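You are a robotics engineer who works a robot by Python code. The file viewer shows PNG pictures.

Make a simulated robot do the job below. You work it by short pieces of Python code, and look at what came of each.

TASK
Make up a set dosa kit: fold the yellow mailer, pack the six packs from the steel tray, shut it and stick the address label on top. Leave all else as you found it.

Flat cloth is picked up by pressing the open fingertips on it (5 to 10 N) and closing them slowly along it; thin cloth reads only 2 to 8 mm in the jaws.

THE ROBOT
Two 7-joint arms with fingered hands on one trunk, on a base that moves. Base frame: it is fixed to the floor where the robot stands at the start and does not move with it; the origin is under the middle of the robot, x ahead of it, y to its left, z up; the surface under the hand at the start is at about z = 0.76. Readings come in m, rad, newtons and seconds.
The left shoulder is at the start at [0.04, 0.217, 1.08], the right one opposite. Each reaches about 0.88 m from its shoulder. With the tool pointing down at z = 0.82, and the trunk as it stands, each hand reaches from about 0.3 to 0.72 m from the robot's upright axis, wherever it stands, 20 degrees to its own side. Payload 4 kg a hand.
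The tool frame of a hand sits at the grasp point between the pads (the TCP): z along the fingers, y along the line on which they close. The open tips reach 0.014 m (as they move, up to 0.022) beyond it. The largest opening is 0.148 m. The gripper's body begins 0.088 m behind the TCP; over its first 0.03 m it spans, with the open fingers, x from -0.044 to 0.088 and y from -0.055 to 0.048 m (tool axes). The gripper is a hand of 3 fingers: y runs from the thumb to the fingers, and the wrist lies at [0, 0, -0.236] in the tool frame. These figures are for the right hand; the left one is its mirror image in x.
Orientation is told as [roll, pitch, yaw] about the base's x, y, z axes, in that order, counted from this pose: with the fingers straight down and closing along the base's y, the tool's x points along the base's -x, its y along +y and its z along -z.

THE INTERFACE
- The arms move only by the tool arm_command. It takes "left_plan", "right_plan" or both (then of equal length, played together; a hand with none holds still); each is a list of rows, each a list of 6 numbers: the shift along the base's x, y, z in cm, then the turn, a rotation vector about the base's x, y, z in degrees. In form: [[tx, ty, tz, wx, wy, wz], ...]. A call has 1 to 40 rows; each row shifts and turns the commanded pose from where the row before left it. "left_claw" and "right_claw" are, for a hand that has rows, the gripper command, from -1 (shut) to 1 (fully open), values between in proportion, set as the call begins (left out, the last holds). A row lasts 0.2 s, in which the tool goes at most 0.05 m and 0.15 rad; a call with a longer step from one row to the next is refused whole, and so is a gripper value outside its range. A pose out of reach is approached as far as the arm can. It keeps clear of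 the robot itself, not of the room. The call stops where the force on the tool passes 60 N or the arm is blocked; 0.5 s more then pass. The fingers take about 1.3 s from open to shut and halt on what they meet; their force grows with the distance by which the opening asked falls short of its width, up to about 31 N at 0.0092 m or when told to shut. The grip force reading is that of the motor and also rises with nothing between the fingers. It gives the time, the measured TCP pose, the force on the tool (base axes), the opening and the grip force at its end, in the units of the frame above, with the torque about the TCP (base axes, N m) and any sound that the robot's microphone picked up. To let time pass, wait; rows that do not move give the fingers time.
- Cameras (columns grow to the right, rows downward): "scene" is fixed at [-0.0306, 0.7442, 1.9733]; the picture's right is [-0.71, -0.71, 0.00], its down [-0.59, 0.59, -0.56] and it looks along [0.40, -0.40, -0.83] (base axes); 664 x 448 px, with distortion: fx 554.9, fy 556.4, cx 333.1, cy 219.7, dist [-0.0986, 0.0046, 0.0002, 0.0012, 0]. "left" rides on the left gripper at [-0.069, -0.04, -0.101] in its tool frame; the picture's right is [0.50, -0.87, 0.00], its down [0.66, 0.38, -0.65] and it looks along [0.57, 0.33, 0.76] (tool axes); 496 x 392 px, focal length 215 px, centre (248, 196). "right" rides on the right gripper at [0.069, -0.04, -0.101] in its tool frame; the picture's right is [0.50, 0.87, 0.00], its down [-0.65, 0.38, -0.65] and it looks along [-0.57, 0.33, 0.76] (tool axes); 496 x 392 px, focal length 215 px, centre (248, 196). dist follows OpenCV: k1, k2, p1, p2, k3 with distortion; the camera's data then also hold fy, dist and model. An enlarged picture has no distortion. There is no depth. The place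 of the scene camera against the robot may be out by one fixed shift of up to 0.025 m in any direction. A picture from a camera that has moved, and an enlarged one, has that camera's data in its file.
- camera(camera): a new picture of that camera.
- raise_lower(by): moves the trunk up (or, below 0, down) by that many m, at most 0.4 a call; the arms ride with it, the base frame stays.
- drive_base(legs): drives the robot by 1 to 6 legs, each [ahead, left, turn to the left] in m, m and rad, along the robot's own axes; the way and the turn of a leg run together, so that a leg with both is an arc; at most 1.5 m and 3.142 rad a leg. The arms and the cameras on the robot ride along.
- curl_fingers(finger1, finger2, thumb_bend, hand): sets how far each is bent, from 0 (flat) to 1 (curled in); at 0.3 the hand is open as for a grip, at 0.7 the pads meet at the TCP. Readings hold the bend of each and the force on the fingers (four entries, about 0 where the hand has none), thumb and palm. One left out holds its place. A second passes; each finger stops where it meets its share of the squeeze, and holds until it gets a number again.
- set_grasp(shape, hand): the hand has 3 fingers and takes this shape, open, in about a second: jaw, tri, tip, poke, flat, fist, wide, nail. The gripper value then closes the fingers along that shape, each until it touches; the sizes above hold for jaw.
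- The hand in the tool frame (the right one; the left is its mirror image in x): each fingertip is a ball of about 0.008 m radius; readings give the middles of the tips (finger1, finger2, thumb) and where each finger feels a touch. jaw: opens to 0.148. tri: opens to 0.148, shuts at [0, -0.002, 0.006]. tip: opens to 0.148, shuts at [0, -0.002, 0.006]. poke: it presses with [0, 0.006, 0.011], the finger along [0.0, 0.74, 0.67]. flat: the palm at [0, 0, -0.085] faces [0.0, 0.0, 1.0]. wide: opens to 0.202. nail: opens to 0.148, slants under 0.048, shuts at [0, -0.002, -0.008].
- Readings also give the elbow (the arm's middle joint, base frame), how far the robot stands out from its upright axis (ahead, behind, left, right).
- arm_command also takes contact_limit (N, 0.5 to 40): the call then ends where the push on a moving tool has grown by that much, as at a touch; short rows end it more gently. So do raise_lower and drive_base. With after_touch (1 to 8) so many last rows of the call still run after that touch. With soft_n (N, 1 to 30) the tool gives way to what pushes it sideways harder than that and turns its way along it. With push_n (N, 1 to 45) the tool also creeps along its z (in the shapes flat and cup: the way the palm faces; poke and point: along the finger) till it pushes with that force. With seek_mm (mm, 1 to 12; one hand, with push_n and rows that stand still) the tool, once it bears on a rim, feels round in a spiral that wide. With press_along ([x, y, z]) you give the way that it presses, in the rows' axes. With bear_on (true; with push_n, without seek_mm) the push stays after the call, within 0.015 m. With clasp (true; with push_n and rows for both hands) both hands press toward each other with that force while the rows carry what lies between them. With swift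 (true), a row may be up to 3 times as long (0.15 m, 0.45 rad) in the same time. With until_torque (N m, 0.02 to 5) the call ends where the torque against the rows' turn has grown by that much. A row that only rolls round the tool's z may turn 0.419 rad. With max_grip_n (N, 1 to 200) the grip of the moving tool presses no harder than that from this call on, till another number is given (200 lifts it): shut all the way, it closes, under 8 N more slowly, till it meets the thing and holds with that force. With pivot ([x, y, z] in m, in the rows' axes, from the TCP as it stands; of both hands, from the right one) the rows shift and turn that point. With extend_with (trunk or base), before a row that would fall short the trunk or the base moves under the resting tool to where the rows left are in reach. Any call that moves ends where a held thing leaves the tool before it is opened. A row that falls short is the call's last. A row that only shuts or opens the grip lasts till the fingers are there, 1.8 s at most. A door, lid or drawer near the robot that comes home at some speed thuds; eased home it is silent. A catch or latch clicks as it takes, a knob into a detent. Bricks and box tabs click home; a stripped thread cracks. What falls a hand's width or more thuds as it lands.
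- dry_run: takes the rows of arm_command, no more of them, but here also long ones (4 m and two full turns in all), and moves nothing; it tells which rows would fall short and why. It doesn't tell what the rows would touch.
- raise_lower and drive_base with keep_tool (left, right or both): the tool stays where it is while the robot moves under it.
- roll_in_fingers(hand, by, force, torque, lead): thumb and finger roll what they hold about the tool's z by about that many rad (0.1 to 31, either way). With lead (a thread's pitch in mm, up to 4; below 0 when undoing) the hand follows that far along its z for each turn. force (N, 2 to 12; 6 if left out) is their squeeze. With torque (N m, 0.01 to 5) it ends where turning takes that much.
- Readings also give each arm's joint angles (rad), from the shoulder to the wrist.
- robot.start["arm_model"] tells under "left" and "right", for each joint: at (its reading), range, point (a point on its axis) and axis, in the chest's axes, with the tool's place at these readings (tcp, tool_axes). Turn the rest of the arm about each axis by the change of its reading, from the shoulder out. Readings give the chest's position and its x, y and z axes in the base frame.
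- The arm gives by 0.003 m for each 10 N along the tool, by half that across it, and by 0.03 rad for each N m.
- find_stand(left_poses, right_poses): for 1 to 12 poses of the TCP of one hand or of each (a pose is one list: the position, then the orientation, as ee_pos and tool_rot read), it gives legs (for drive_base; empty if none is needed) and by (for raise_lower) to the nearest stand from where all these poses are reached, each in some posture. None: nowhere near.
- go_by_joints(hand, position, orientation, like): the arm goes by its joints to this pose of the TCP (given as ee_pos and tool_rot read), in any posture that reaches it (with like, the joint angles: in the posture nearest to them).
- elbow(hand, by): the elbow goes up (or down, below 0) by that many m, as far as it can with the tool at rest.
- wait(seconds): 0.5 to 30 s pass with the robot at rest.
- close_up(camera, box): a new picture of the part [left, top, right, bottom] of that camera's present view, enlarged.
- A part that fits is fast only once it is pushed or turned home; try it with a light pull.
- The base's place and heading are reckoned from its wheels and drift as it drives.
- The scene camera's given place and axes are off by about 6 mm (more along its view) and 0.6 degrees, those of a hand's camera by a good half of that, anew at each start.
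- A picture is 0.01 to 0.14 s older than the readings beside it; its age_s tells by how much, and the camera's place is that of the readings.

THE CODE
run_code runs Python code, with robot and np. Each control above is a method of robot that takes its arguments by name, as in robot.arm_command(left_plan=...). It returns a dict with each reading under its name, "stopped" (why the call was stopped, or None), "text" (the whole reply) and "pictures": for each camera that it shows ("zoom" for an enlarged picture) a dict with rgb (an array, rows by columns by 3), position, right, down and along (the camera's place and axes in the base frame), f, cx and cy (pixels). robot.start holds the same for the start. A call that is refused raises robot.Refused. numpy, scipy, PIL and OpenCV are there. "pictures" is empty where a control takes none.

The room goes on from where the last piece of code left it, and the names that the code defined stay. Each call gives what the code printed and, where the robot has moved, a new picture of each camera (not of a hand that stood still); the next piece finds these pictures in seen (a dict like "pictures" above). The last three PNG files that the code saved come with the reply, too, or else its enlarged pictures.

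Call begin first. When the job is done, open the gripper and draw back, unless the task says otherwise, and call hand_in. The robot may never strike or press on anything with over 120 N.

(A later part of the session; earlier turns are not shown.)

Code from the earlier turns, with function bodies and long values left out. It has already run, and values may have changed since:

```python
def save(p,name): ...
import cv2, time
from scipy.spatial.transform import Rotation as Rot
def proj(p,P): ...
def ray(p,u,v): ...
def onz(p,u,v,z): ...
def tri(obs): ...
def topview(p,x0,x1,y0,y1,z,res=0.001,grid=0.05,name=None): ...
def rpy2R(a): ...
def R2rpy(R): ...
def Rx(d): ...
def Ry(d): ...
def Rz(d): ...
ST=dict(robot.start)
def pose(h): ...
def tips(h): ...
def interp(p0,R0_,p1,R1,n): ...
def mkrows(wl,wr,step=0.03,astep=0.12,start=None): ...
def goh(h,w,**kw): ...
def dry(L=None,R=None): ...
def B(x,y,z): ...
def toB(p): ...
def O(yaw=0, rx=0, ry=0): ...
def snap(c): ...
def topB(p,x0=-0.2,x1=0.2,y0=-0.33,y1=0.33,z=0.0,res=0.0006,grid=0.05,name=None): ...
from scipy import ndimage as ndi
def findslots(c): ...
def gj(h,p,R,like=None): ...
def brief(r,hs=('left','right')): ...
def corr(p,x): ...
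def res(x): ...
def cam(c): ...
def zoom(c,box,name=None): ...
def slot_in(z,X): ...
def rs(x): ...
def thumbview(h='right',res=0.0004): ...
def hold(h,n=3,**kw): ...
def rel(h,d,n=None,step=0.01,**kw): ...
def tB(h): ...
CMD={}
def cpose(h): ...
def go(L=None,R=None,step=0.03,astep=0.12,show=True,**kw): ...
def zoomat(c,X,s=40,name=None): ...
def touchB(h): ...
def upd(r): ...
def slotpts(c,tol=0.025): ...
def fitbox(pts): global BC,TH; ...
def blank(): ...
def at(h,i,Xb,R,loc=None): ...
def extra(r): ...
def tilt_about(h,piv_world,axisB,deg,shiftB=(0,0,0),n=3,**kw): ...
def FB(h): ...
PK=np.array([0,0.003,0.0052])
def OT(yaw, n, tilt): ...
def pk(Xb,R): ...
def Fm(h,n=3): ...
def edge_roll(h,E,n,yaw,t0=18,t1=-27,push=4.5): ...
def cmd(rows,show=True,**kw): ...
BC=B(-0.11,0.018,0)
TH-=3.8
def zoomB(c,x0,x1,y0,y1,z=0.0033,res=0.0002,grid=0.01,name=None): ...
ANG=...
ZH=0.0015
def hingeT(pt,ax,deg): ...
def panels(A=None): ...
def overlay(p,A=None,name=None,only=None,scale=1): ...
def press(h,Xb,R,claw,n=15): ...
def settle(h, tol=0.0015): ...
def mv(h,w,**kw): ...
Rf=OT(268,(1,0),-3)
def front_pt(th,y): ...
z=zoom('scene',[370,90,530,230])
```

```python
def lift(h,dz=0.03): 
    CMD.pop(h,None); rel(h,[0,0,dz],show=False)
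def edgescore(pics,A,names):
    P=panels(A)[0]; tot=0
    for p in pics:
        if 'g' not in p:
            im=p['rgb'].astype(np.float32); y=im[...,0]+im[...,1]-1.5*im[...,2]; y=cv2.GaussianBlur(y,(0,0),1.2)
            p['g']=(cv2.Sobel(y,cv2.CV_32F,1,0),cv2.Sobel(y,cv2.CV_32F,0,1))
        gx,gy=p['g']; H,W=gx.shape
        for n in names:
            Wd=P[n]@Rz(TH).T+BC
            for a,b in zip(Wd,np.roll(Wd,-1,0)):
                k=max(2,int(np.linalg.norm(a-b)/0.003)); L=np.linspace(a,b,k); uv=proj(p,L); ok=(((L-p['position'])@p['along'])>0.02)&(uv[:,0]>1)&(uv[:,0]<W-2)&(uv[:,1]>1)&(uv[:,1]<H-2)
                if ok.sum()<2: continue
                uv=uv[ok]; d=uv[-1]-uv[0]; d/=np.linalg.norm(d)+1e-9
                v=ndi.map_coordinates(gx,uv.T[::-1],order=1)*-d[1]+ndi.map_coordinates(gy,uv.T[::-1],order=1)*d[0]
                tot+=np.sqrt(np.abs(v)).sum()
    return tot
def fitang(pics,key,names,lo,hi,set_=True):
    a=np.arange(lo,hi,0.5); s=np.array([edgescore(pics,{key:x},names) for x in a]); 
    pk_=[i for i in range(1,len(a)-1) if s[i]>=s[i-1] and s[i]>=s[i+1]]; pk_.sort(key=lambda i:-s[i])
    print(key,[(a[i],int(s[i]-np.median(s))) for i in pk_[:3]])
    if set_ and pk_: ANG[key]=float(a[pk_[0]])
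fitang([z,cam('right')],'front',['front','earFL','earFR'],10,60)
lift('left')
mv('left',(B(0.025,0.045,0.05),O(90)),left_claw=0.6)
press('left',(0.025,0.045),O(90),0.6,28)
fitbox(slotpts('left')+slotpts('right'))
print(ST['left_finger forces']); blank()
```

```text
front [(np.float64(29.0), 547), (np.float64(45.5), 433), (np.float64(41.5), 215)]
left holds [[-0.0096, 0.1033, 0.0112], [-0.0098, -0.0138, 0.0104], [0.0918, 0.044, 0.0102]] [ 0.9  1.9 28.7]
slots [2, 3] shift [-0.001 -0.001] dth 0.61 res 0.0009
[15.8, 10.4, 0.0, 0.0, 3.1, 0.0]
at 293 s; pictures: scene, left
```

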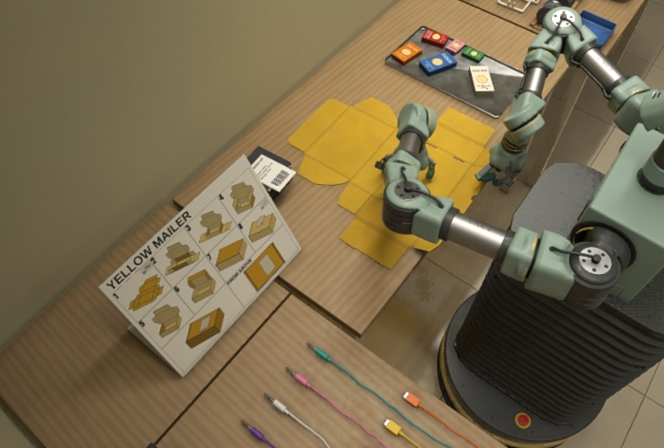

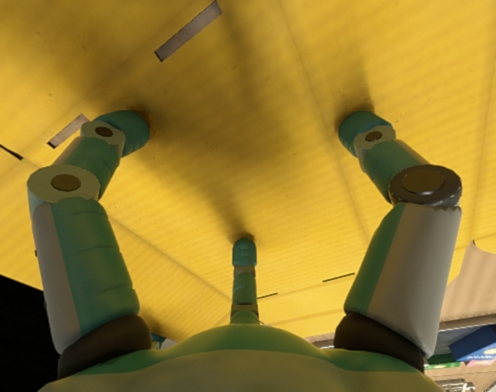

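```python
def front_pt(th,y,r=0.064,off=0.0095):
    t=np.radians(th); u=np.array([-np.cos(t),0,np.sin(t)]); no=np.array([-np.sin(t),0,-np.cos(t)]); H=np.array([-0.0843,y,ZH])
    if th<=42: return H+0.0777*u+0.0014*no+np.array([0.002,0,-0.016])
    return H+r*u+off*no
def Rfr(th): return OT(268,(1,0),-3-np.clip((th-40)/50,0,1)*12)
Y=-0.075
mv('right',[pk((-0.168,Y,0.016),Rf),pk(front_pt(24,Y),Rf)])
goh('right',[pk(front_pt(t,Y),Rfr(t)) for t in(32,42,50,60,70,80,90)],step=0.006,show=False); print(tB('right')[2],touchB('right'),Fm('right'),ST['right_finger forces'])
goh('right',[pk(front_pt(t,Y),Rfr(t)) for t in(100,110)],step=0.006,show=False); print(tB('right')[2],touchB('right'),Fm('right'),ST['right_finger forces'])
pl=cam('left'); pr=cam('right'); overlay(pl,dict(front=105),'a.png',scale=2)
fitang([pl,pr],'front',['front','earFL','earFR'],85,125)
goh('right',[pk(front_pt(t,Y),Rfr(t)) for t in(100,90,80,70)],step=0.006,show=False); print(Fm('right'),ST['right_finger forces'])
fitbox(slotpts('left'))
pl=cam('left'); pr=cam('right'); z=zoom('scene',[370,90,530,230])
fitang([pl,pr,z],'front',['front','earFL','earFR'],60,115); overlay(pr,None,'b.png',scale=2);overlay(z,None,'c.png',scale=1.5);
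```

```text
[-0.0986 -0.0753  0.0627] [None, None, array([-0.0931, -0.0751,  0.0627])] [-3.9221 -0.5172 -1.6   ] [0.0, 0.0, 0.0, 0.0, 3.8, 0.1]
[-0.076  -0.0745  0.0617] [None, None, array([-0.0719, -0.0712,  0.0568])] [-4.1824  0.4327 -1.1   ] [0.0, 0.1, 0.1, 0.0, 3.4, 0.1]
front [(np.float64(106.5), 422), (np.float64(104.0), 300), (np.float64(124.0), 137)]
[-0.3204  0.5544 -0.4   ] [0.0, 0.0, 0.0, 0.0, 0.0, 0.1]
slots [] shift [0. 0.] dth 0.00 res 0.0
front [(np.float64(73.0), 772), (np.float64(93.5), 379), (np.float64(92.5), 370)]
at 308 s; pictures: scene, right, a.png, b.png, c.png
```

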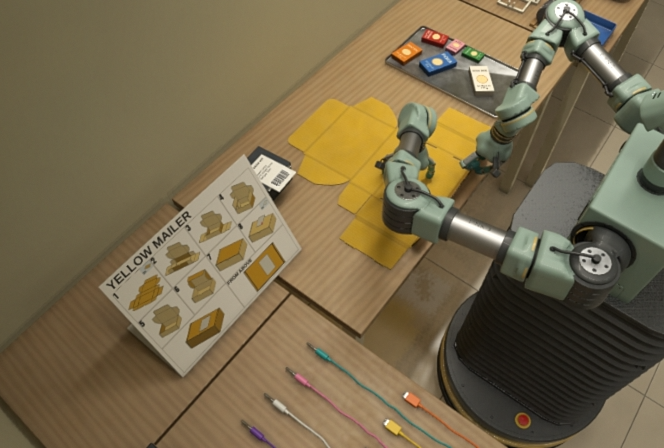

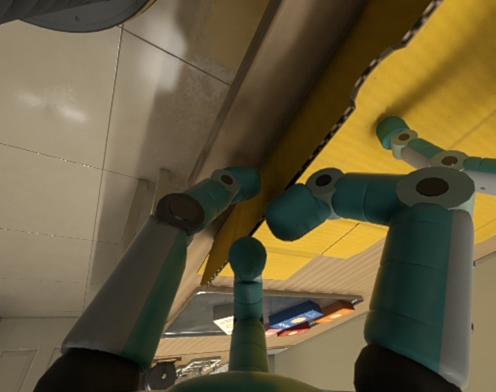

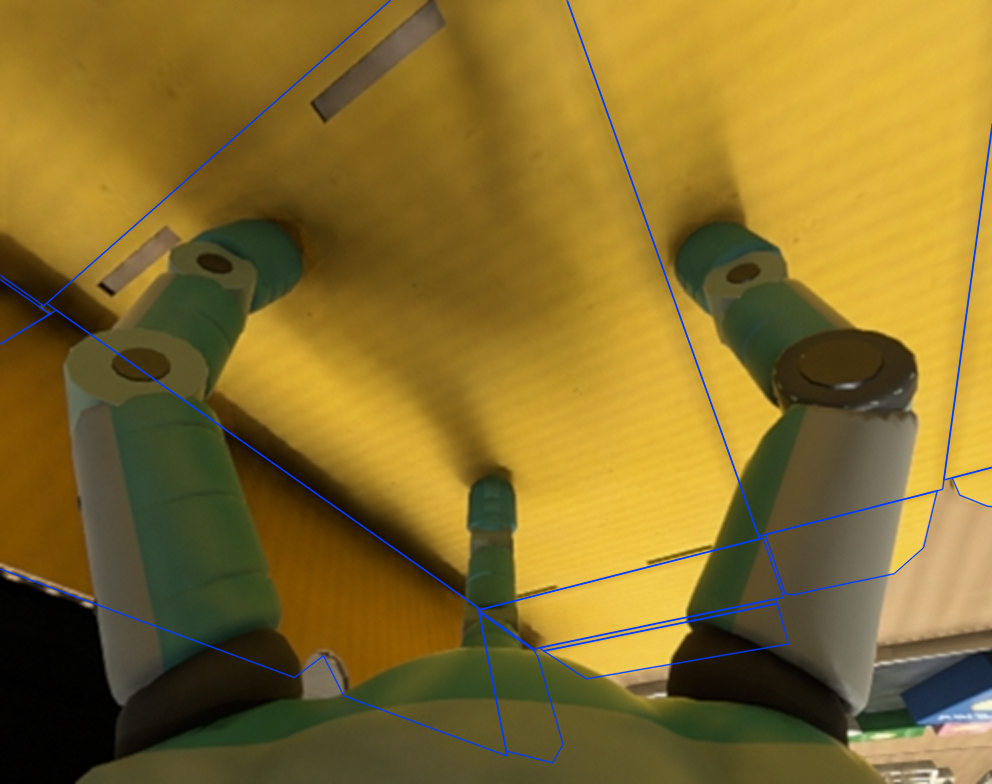

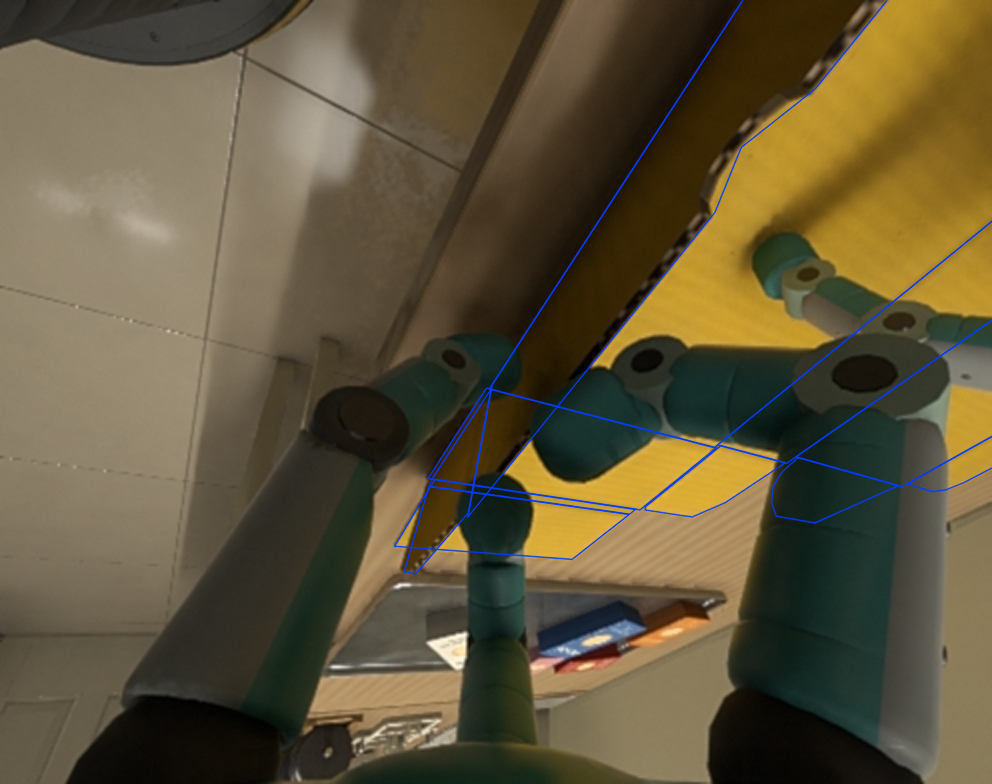

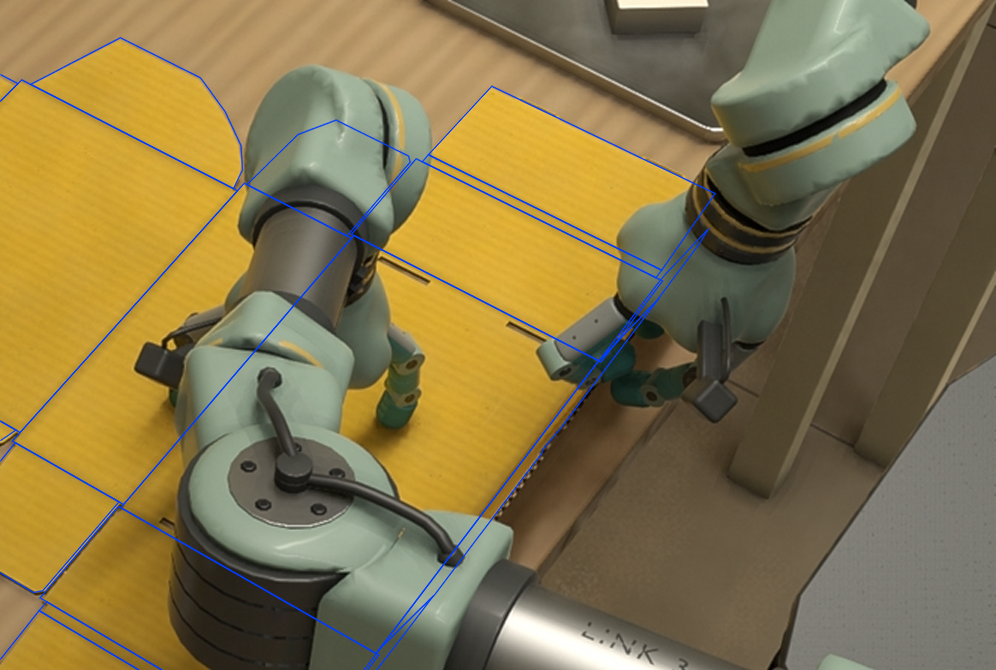

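```python
upd(robot.wait(seconds=10)); fitang([cam('left'),cam('right')],'front',['front','earFL','earFR'],60,115)
def Rfr(th): return OT(268,(1,0),-3-np.clip((th-40)/50,0,1)*12)
for t in (80,90,100,110,118,124,129):
    goh('right',pk(front_pt(t,Y),Rfr(t)),step=0.006,show=False)
    if t>=110: print(t,tB('right')[2],touchB('right'),np.round(Fm('right',2),1),ST['right_finger forces'][4])
    if ST['right_finger forces'][4]>9: break
pl=cam('left'); pr=cam('right'); fitang([pl,pr],'front',['front','earFL','earFR'],105,135); overlay(pr,None,'a.png',scale=2)
goh('right',[pk(front_pt(t,Y),Rfr(t)) for t in(120,110,100,90,80)],step=0.006,show=False); print(Fm('right'),ST['right_finger forces'])
pl=cam('left'); pr=cam('right'); z=zoom('scene',[370,90,530,230])
fitang([pl,pr,z],'front',['front','earFL','earFR'],70,115); overlay(pr,None,'b.png',scale=2);overlay(z,None,'c.png',scale=1.5);
```

```text
front [(np.float64(72.5), 499), (np.float64(70.5), 357), (np.float64(113.5), 312)]
110 [-0.0748 -0.0748  0.0618] [None, None, array([-0.0692, -0.075 ,  0.06  ])] [-2.9 -0.4 -0.4] 3.1
118 [-0.0651 -0.0745  0.0587] [None, None, array([-0.0613, -0.0724,  0.0534])] [-3.4 -0.5 -0.5] 3.5
124 [-0.0594 -0.0752  0.0585] [None, None, array([-0.0546, -0.0697,  0.0518])] [-3.   1.2  0.5] 4.0
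129 [-0.0526 -0.0738  0.0569] [None, None, array([-0.0483, -0.0702,  0.0479])] [-3.9 -0.   1.1] 4.4
front [(np.float64(129.5), 822), (np.float64(134.0), 760), (np.float64(132.5), 742)]
[0.1439 0.2816 0.4   ] [0.0, 0.1, 0.1, 0.0, 0.0, 0.0]
front [(np.float64(93.5), 741), (np.float64(91.0), 204), (np.float64(104.0), 180)]
at 330 s; pictures: scene, right, a.png, b.png, c.png
```

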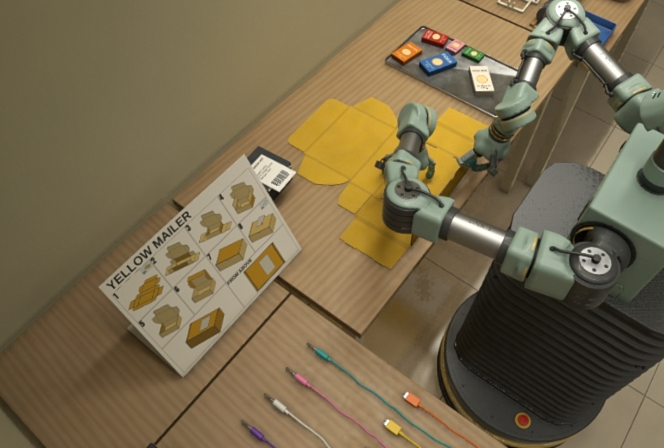

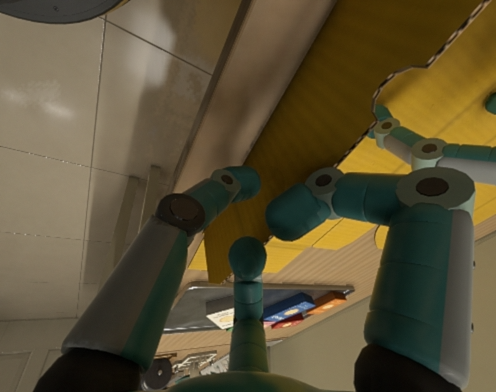

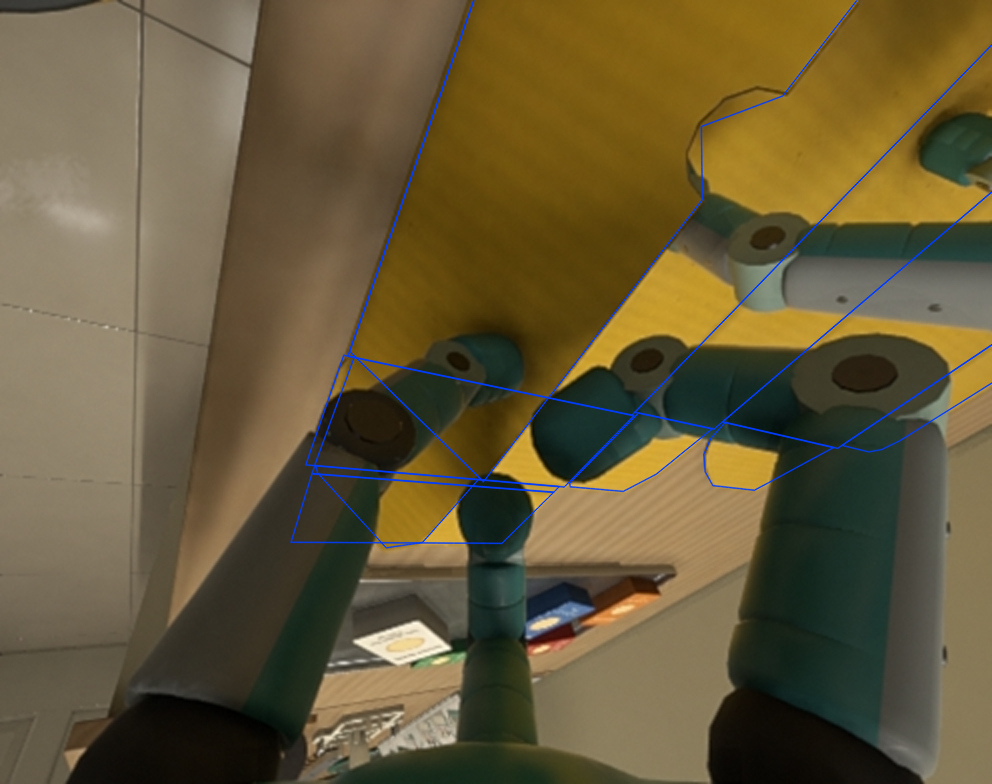

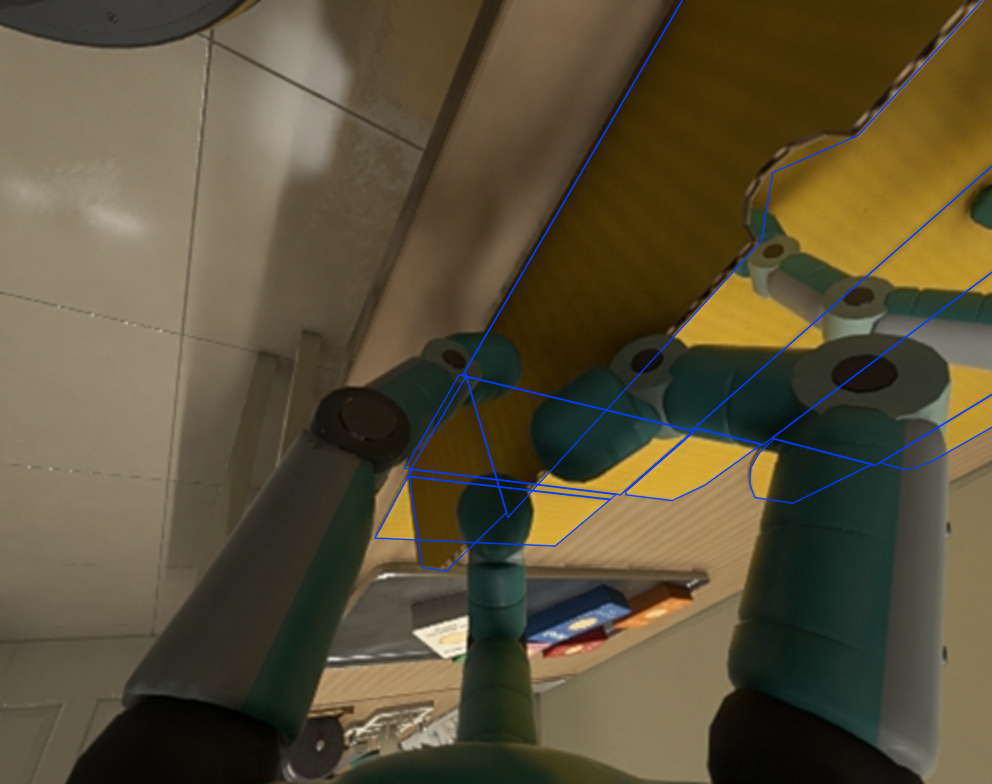

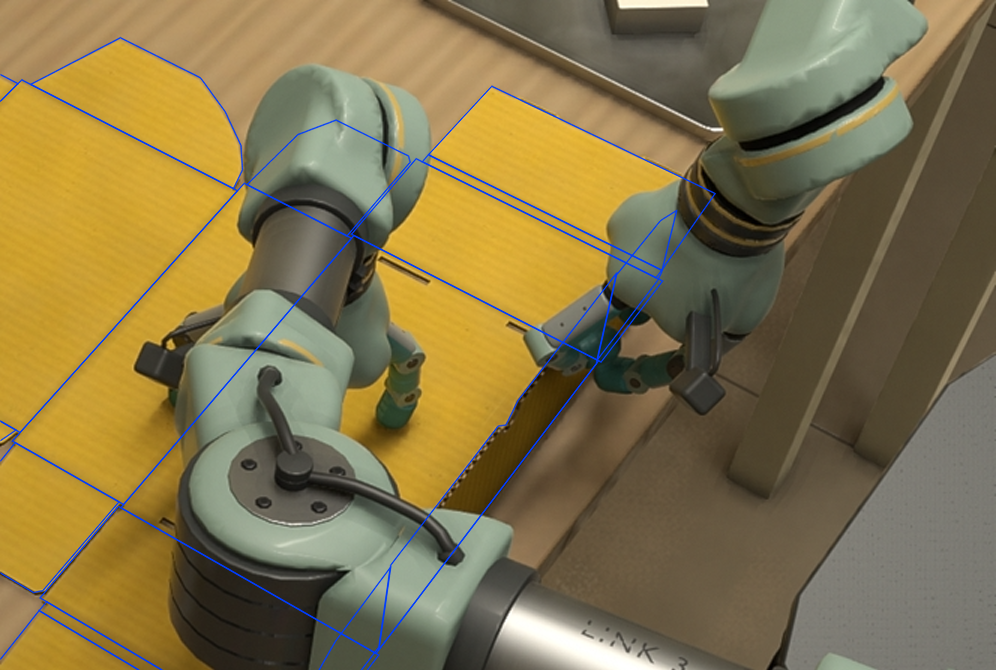

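```python
ANG['front']=92.5
mv('right',[pk((-0.125,Y,0.08),Rfr(80)),(B(-0.12,-0.2,0.15),O(268))])
lift('left',0.03)
mv('left',(B(0.015,0.0,0.06),O(150)),left_claw=0.9)
go(R=[(B(-0.08,-0.26,0.15),O(180)),(B(-0.03,-0.28,0.15),O(90)),(B(0.05,-0.26,0.14),O(0))],show=False); settle('right')
fitbox(slotpts('left')+slotpts('right'))
nW=np.array([0.483,0.876,0]); EW=np.array([0.2195,-0.178,0])
dry(R=[pk(EW-nW*0.016+[0,0,0.05],OT(-29,nW,-15)),pk(EW-nW*0.016+[0,0,0.009],OT(-29,nW,-15)),pk(EW-nW*0.006+[0,0,0.009],OT(-29,nW,-42)),pk((0.19,-0.17,0.1),OT(-15,(0.2,1),-55)),pk((0.1,-0.17,0.16),OT(0,(0,1),-75)),pk((-0.03,-0.17,0.12),OT(0,(0,1),-75))])
print(ST['right_joint angles']); overlay(cam('right'),None,'a.png',scale=2);
```

```text
slots [2, 3, 3] shift [0.0004 0.0011] dth -0.37 res 0.0013
right hand would fall short: row 2, 3 (row 2: the arm is stretched; short by 0.004 m and 0.017 rad; another posture of the arm reaches the last pose; with extend_with the robot looks for a place from which the rows are in reach)
right fingertips at the last pose, as now bent (base frame): [[0.446, -0.3, 0.897], [0.479, -0.296, 0.896], [0.458, -0.263, 0.877]]
[1.695, 0.74, -1.576, 1.475, -2.176, 2.032, 1.607]
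at 353 s; pictures: scene, right, left, a.png
```

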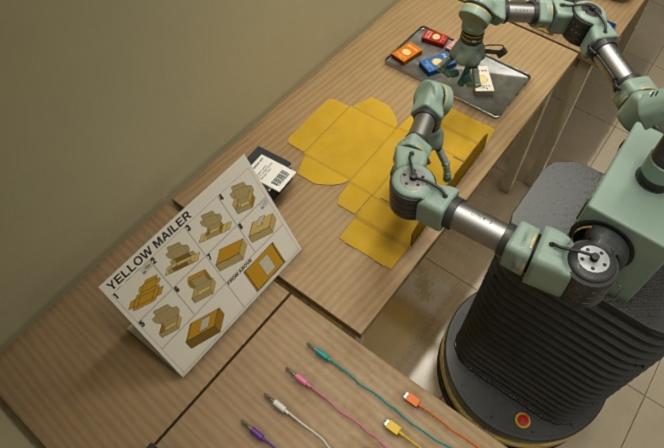

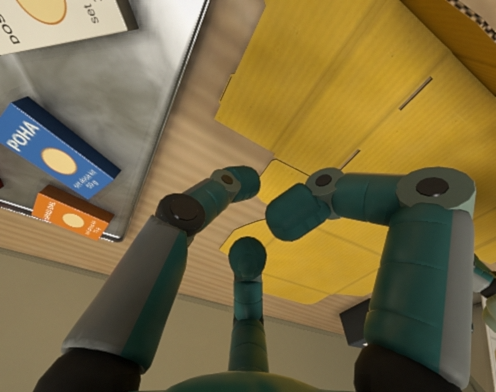

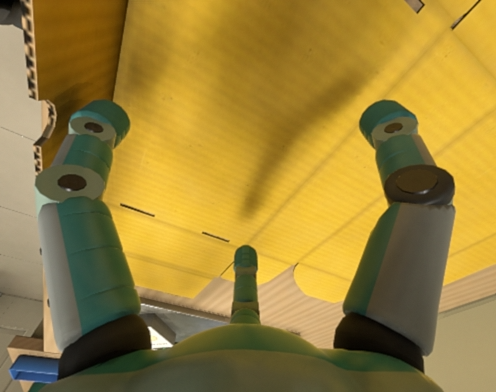

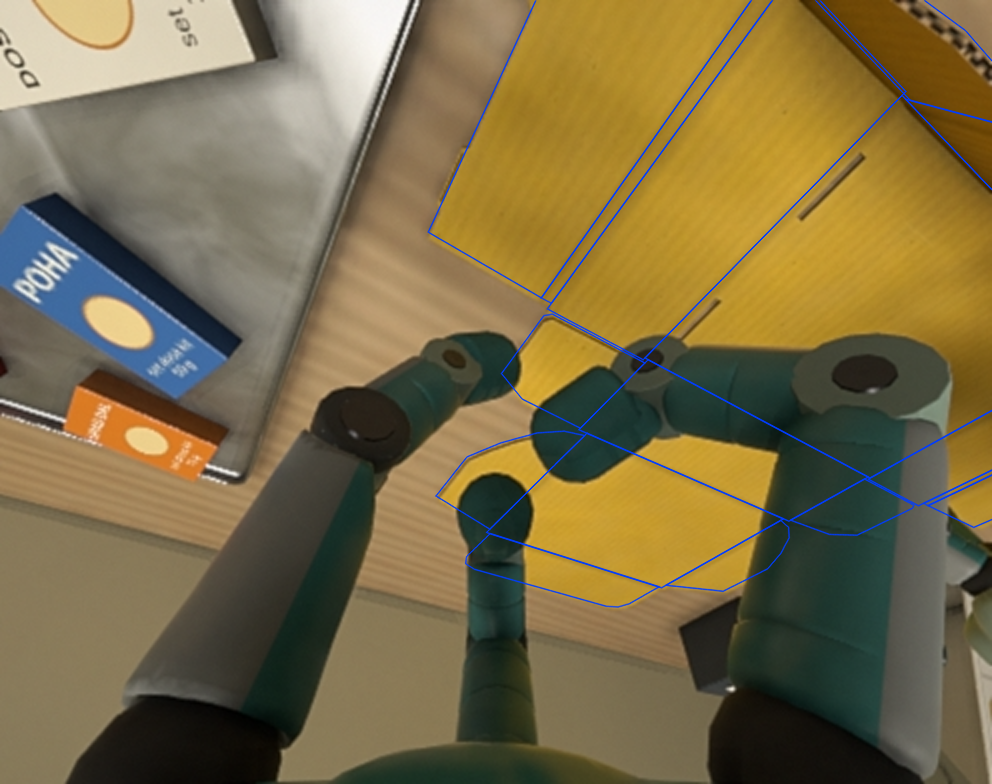

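```python
mv('left',(B(-0.03,0.04,0.13),O(150)))
r=upd(robot.drive_base(legs=[[0.06,0,0]])); print(r['robot x, y, heading'],r['stopped']); CMD.clear()
mv('left',(B(0.015,0.0,0.10),O(150)))
fitbox(slotpts('left')+slotpts('right'))
press('left',(0.018,-0.005),O(150),0.85,35)
dry(R=[pk(EW-nW*0.016+[0,0,0.05],OT(-29,nW,-15)),pk(EW-nW*0.016+[0,0,0.009],OT(-29,nW,-15)),pk(EW-nW*0.006+[0,0,0.009],OT(-29,nW,-42)),pk((0.19,-0.17,0.1),OT(-15,(0.2,1),-55)),pk((0.1,-0.17,0.16),OT(0,(0,1),-75))])
mv('right',pk(EW-nW*0.018+[0,0,0.04],OT(-29,nW,-15)))
print(ST['right_joint angles'],ST['left_finger forces'])
zoomB('right',0.14,0.3,-0.24,-0.1,res=0.00025,name='a.png');
```

```text
[0.0233, -0.1245, 0.131] None
slots [2, 3, 2] shift [-0.0028 -0.0001] dth 0.98 res 0.0004
left holds [[-0.0594, -0.0078, 0.0105], [0.0562, -0.0717, 0.0094], [0.0554, 0.0605, 0.0106]] [-3.1  1.7 34.8]
every row is in reach
right fingertips at the last pose, as now bent (base frame): [[0.576, -0.28, 0.936], [0.608, -0.275, 0.935], [0.587, -0.243, 0.916]]
[1.389, 0.513, -1.319, 1.028, -2.149, 1.686, 2.014] [12.5, 7.9, 0.0, 0.0, 13.8, 0.0]
at 372 s; pictures: scene, right, left, a.png
```

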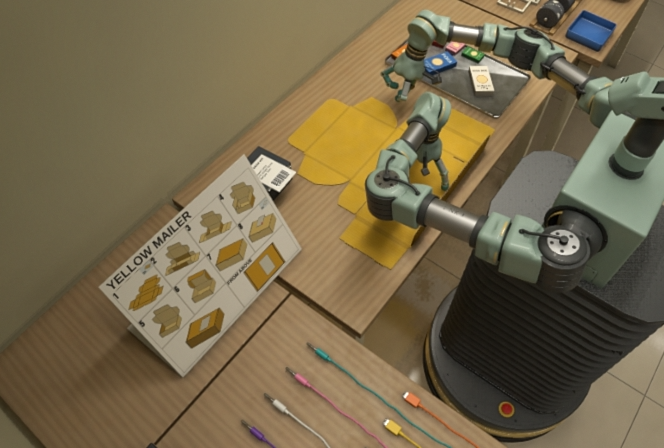

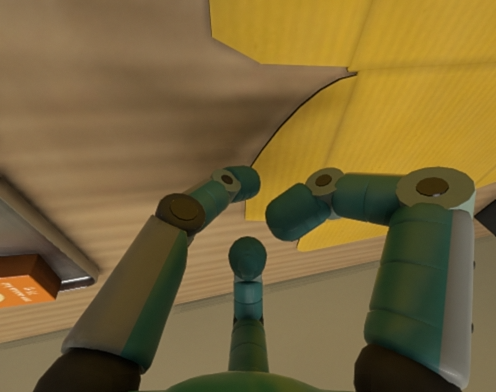

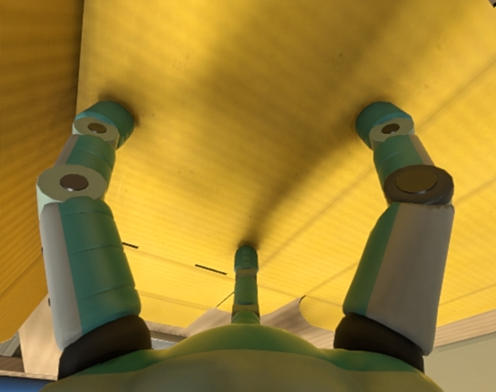

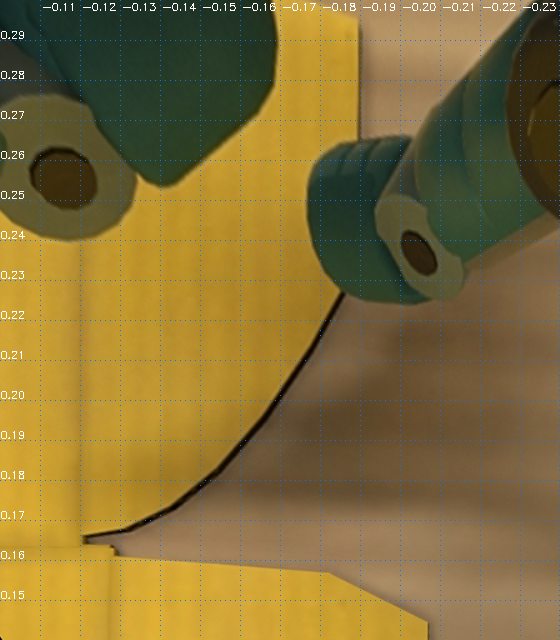

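```python
def edge_roll(h,E,n,yaw,t0=-15,t1=-42,push=3.5,want=5.5):
    n=np.array([n[0],n[1],0.]); n/=np.linalg.norm(n); E=np.array([E[0],E[1],0.])
    mv(h,pk(E-n*0.016+[0,0,0.014],OT(yaw,n,t0)))
    rel(h,[0,0,-0.012],step=0.001,contact_limit=2,show=False); print('table',tB(h)[2],touchB(h)[2],np.round(FB(h),1))
    rel(h,[0,0,0.0004],show=False)
    r=rel(h,n*0.018,step=0.001,contact_limit=push,show=False); print('edge',tB(h)[2],touchB(h)[2],np.round(Fm(h),1))
    if not r['stopped']: return False
    k=int(round((t0-t1)/7))
    for i in range(k):
        p,R=cpose(h); Fn=-FB(h)@n
        tilt_about(h,p+R@PK,np.cross([0,0,1],n),(t1-t0)/k,n*np.clip((want-Fn)*0.0003,-0.0006,0.001)+[0,0,0.0005],n=3,show=False)
        print(' roll',tB(h)[2],touchB(h)[2],np.round(Fm(h,2),1))
    return True
EW=np.array([0.219,-0.182,0])
edge_roll('right',EW,nW,-29)
zoomat('right',tips('right')[2],60,'a.png');
```

```text
table [ 0.2126 -0.1985  0.0087] [ 0.2146 -0.195  -0.0003] [-0.1 -1.4  1.2]
edge [ 0.2194 -0.1845  0.0094] [ 0.22   -0.1811  0.0019] [-1.7 -2.7  1.9]
at 383 s; pictures: scene, right, a.png
```

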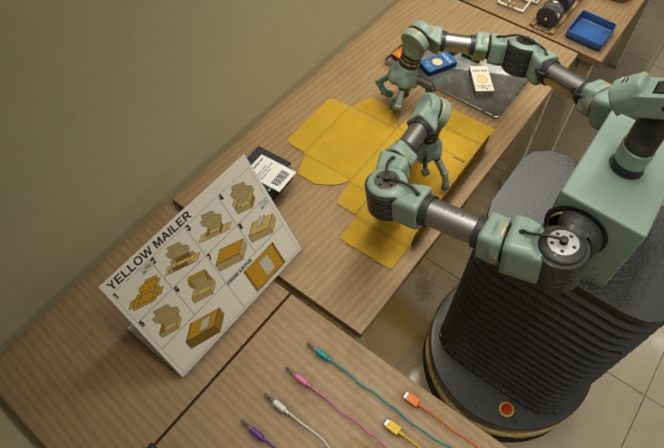

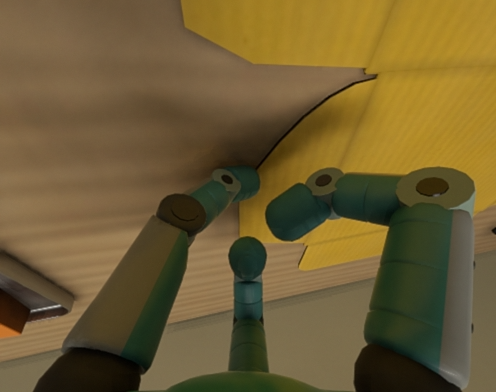

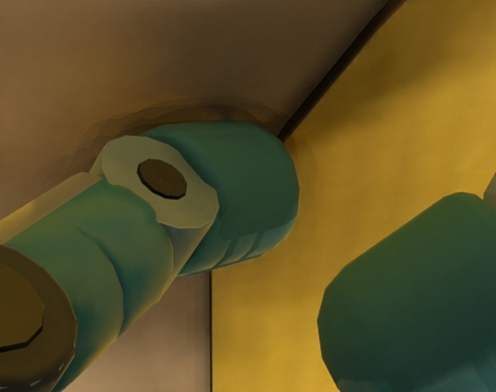

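```python
def roll_steps(h,n,k,deg,want=5.0,up=0.0005):
    for i in range(k):
        p,R=cpose(h); Fn=-FB(h)@n
        tilt_about(h,p+R@PK,np.cross([0,0,1],n),deg,n*np.clip((want-Fn)*0.0004,-0.0006,0.001)+[0,0,up],n=3,show=False)
        print(' roll',tB(h)[2],touchB(h)[2],np.round(Fm(h,2),1))
roll_steps('right',nW,4,-7)
zoomat('right',tips('right')[2],60,'a.png');
```

```text
roll [ 0.2196 -0.1844  0.0103] [ 0.2213 -0.1807  0.0036] [-2.6 -2.8  1.4]
 roll [ 0.2184 -0.1858  0.0079] [ 0.22   -0.1808  0.0001] [-4.4 -4.   1.4]
 roll [ 0.2193 -0.1846  0.0067] [ 0.2199 -0.1786 -0.0003] [-4.3 -5.   0.6]
 roll [ 0.2192 -0.1864  0.009 ] [ 0.221  -0.1789  0.0038] [-3.4 -5.7 -0.8]
at 390 s; pictures: scene, right, a.png
```

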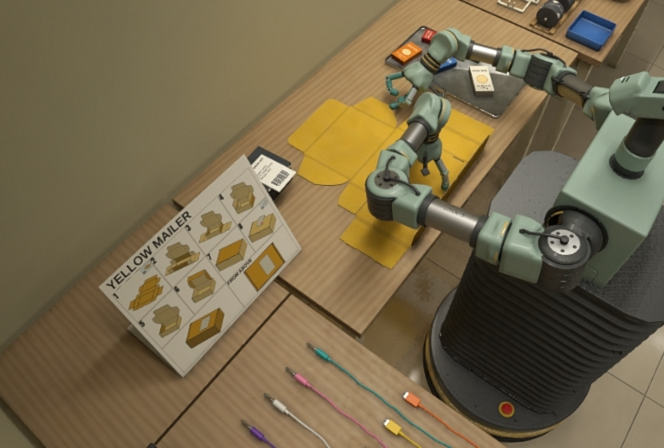

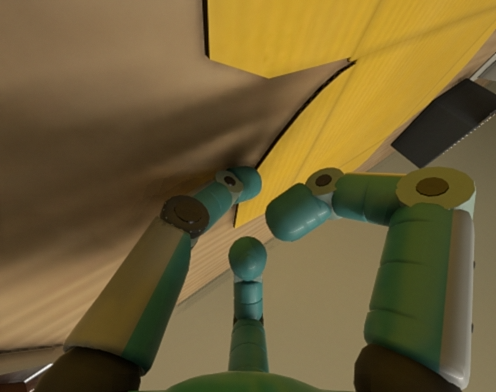

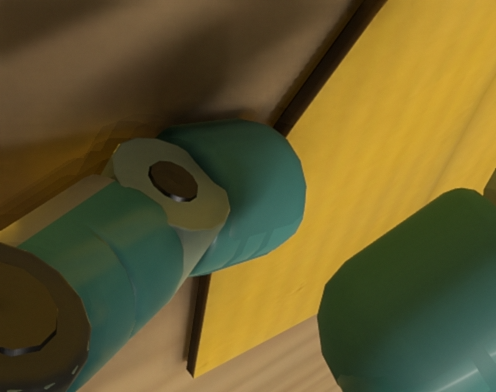

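```python
roll_steps('right',nW,2,-4,want=6.5,up=0.003)
roll_steps('right',nW,3,-4,want=6.0,up=0.004)
zoomat('right',tips('right')[2],60,'a.png'); print(ST['right_joint angles'])
```

```text
roll [ 0.2183 -0.1857  0.0113] [ 0.2215 -0.1788  0.0066] [-2.4 -5.9  0.8]
 roll [ 0.2184 -0.185   0.0144] [ 0.2203 -0.1769  0.0088] [-1.4 -5.4 -0.7]
 roll [ 0.2207 -0.1852  0.0187] [ 0.2228 -0.1782  0.0153] [-2.3 -4.2 -0.2]
 roll [ 0.2189 -0.1835  0.0216] [ 0.2231 -0.1751  0.0191] [-3.3 -5.8 -0.5]
 roll [ 0.2197 -0.1807  0.0261] None [-0.3 -0.1  0.6]
[0.881, 0.635, -0.721, 1.091, -1.587, 1.189, 1.651]
at 399 s; pictures: scene, right, a.png
```

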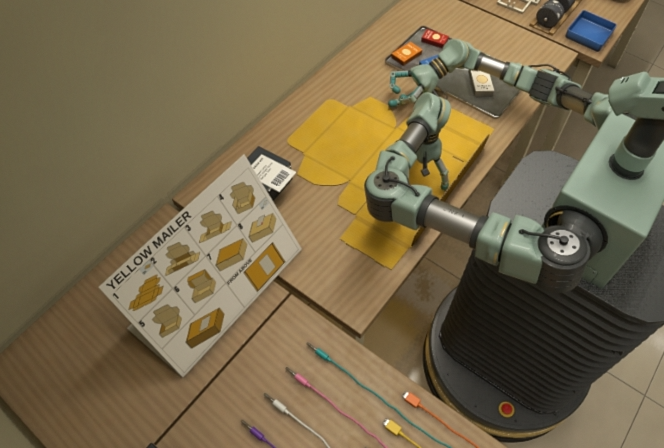

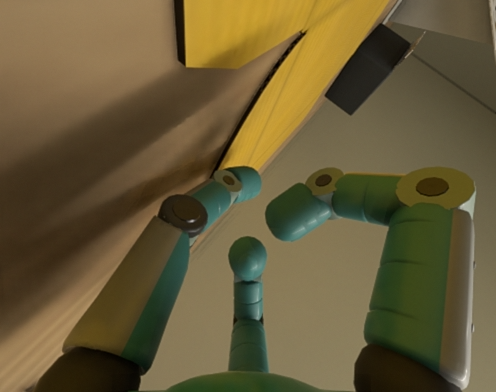

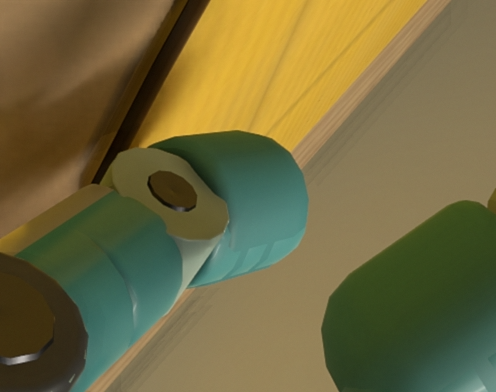

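```python
rel('right',-nW*0.015+[0,0,0.01],show=False)
mv('right',pk(EW-nW*0.018+[0,0,0.035],OT(-29,nW,-15)))
fitbox(slotpts('left'))
zoomB('right',0.14,0.3,-0.24,-0.1,res=0.00025,name='a.png');
print(ST['left_finger forces'],tB('left'))
```

```text
slots [2] shift [0.0033 0.0001] dth 0.00 res 0.0
[13.8, 9.6, 0.0, 0.1, 11.6, 0.1] [[-0.0592 -0.0062  0.0116]
 [ 0.0544 -0.0711  0.0104]
 [ 0.053   0.0607  0.0111]]
at 404 s; pictures: scene, right, a.png
```

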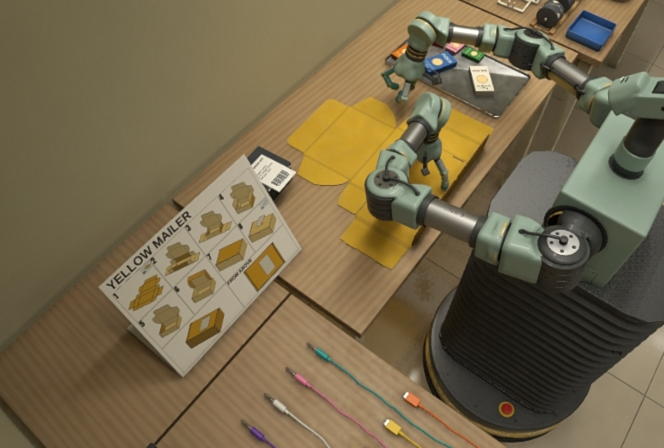

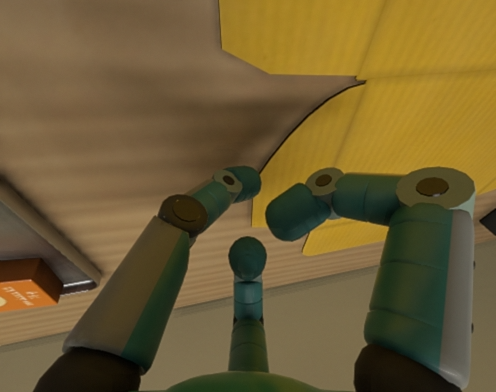

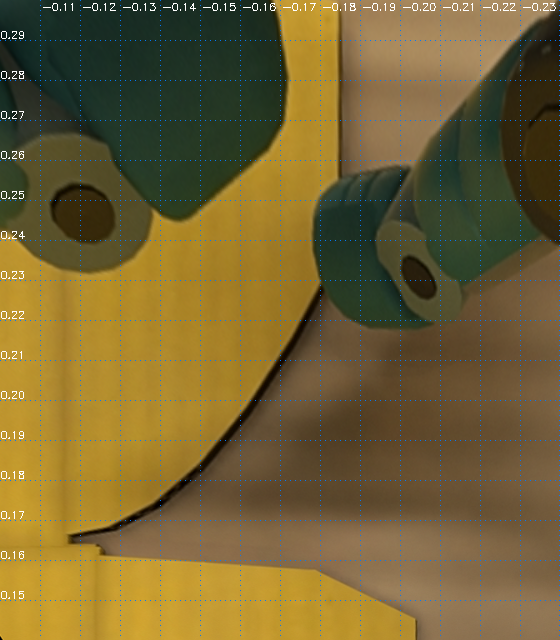

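```python
def roll_rows(h,n,segs):
    # segs: (tilt change deg, rise m, rows)
    p,R=cpose(h); ax=Rz(TH)@np.cross([0,0,1],n); c=p+R@PK; rows=[]
    for deg,up,k in segs:
        for i in range(k):
            R=Rot.from_rotvec(ax*np.radians(deg)/k).as_matrix()@R; c=c+[0,0,up/k]; q=c-R@PK
            rows.append(list((q-p)*100)+list(ax*deg/k)); p=q
    return rows
def edge_touch(h,E,n,yaw,t0=-15):
    n=np.array([n[0],n[1],0.]); n/=np.linalg.norm(n); E=np.array([E[0],E[1],0.])
    mv(h,pk(E-n*0.016+[0,0,0.014],OT(yaw,n,t0)))
    rel(h,[0,0,-0.012],step=0.001,contact_limit=2,show=False); print('table',tB(h)[2],touchB(h)[2],np.round(FB(h),1))
    rel(h,[0,0,0.0004],show=False)
    r=rel(h,n*0.016,step=0.001,contact_limit=2.2,show=False); print('edge',tB(h)[2],touchB(h)[2],np.round(FB(h),1))
EW=np.array([0.221,-0.177,0])
edge_touch('right',EW,nW,-29,-15)
pa=[float(x) for x in Rz(TH)@np.array([0.35,0.94,0])]
rows=roll_rows('right',nW,[(0,0,2),(-28,0.002,12),(-14,0.012,8),(-5,0.02,10)])
cmd({'right':rows},push_n=4.5,press_along=pa); print(tB('right')[2],touchB('right'))
zoomat('right',tips('right')[2],70,'a.png');
```

```text
table [ 0.2102 -0.1955  0.0074] [ 0.2138 -0.1924 -0.001 ] [ 0.1 -0.2  1.2]
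edge [ 0.2186 -0.1833  0.0085] [ 0.2207 -0.1799  0.003 ] [-0.7 -1.6  0.2]
t=421.5 stop=None
 r B=[ 0.2209 -0.1708  0.0432] rpy=[ 62.2   0.3 -28.9] F=[ 0.7 -0.4  0.1] T=[-0.01, 0.0, -0.01] w=0.0000 gf=0.0 ff=[0.1, 0.0, 0.0, 0.1, 0.0, 0.0]
[ 0.2238 -0.1667  0.0413] [None, None, None]
at 422 s; pictures: scene, right, a.png
```

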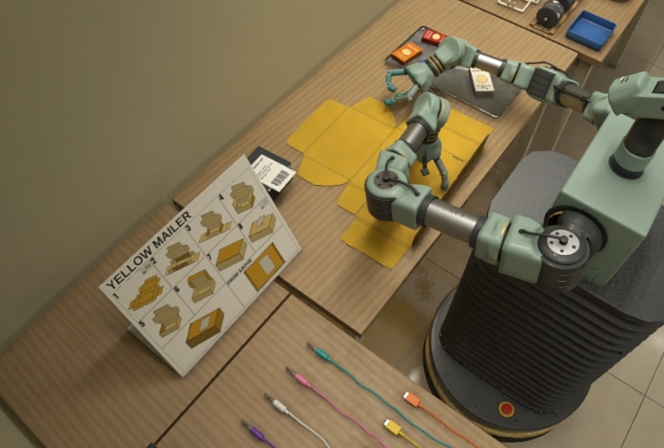

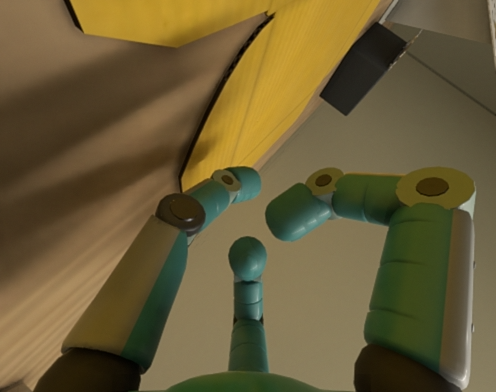

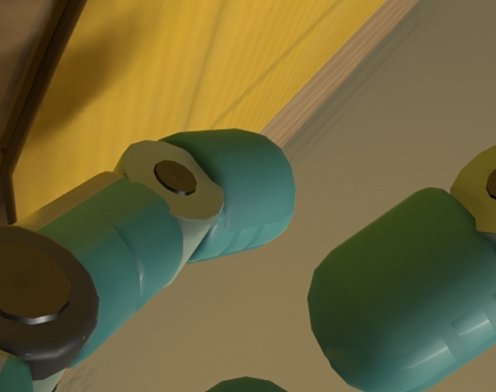

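```python
mv('right',pk((0.19,-0.235,0.06),OT(-15,(0.26,0.966),-55)))
r=upd(robot.curl_fingers(hand='right',thumb_bend=0.5)); print(r['right_fingertips'])
lift('left',0.03); mv('left',(B(0.0,0.0,0.125),O(150)),left_claw=0.3)
mv('left',(B(-0.04,0.03,0.125),O(90)))
fitbox(slotpts('left'))
pl=cam('left'); pr=cam('right'); fitang([pl],'front',['front','earFL','earFR'],80,105); fitang([pr],'wingR',['wingR'],-3,20)
overlay(pl,None,'a.png',scale=2); overlay(pr,None,'b.png',scale=2)
dry(L=[(B(-0.083,0.035,0.12),O(90)),(B(-0.083,0.035,0.06),O(90)),(B(-0.055,0.035,0.19),O(90,0,15))])
```

```text
[[0.0168, 0.01, -0.0326], [-0.0164, 0.0092, -0.0331], [-0.0001, -0.045, 0.0062]]
slots [3] shift [-0.0003 -0.0035] dth -0.00 res 0.0
front [(np.float64(85.5), 835), (np.float64(94.5), -67)]
wingR [(np.float64(5.5), 540), (np.float64(1.0), 212), (np.float64(18.0), -211)]
every row is in reach
left fingertips at the last pose, as now bent (base frame): [[0.368, -0.025, 0.952], [0.383, -0.12, 0.952], [0.456, -0.06, 0.93]]
at 436 s; pictures: scene, right, left, a.png, b.png
```

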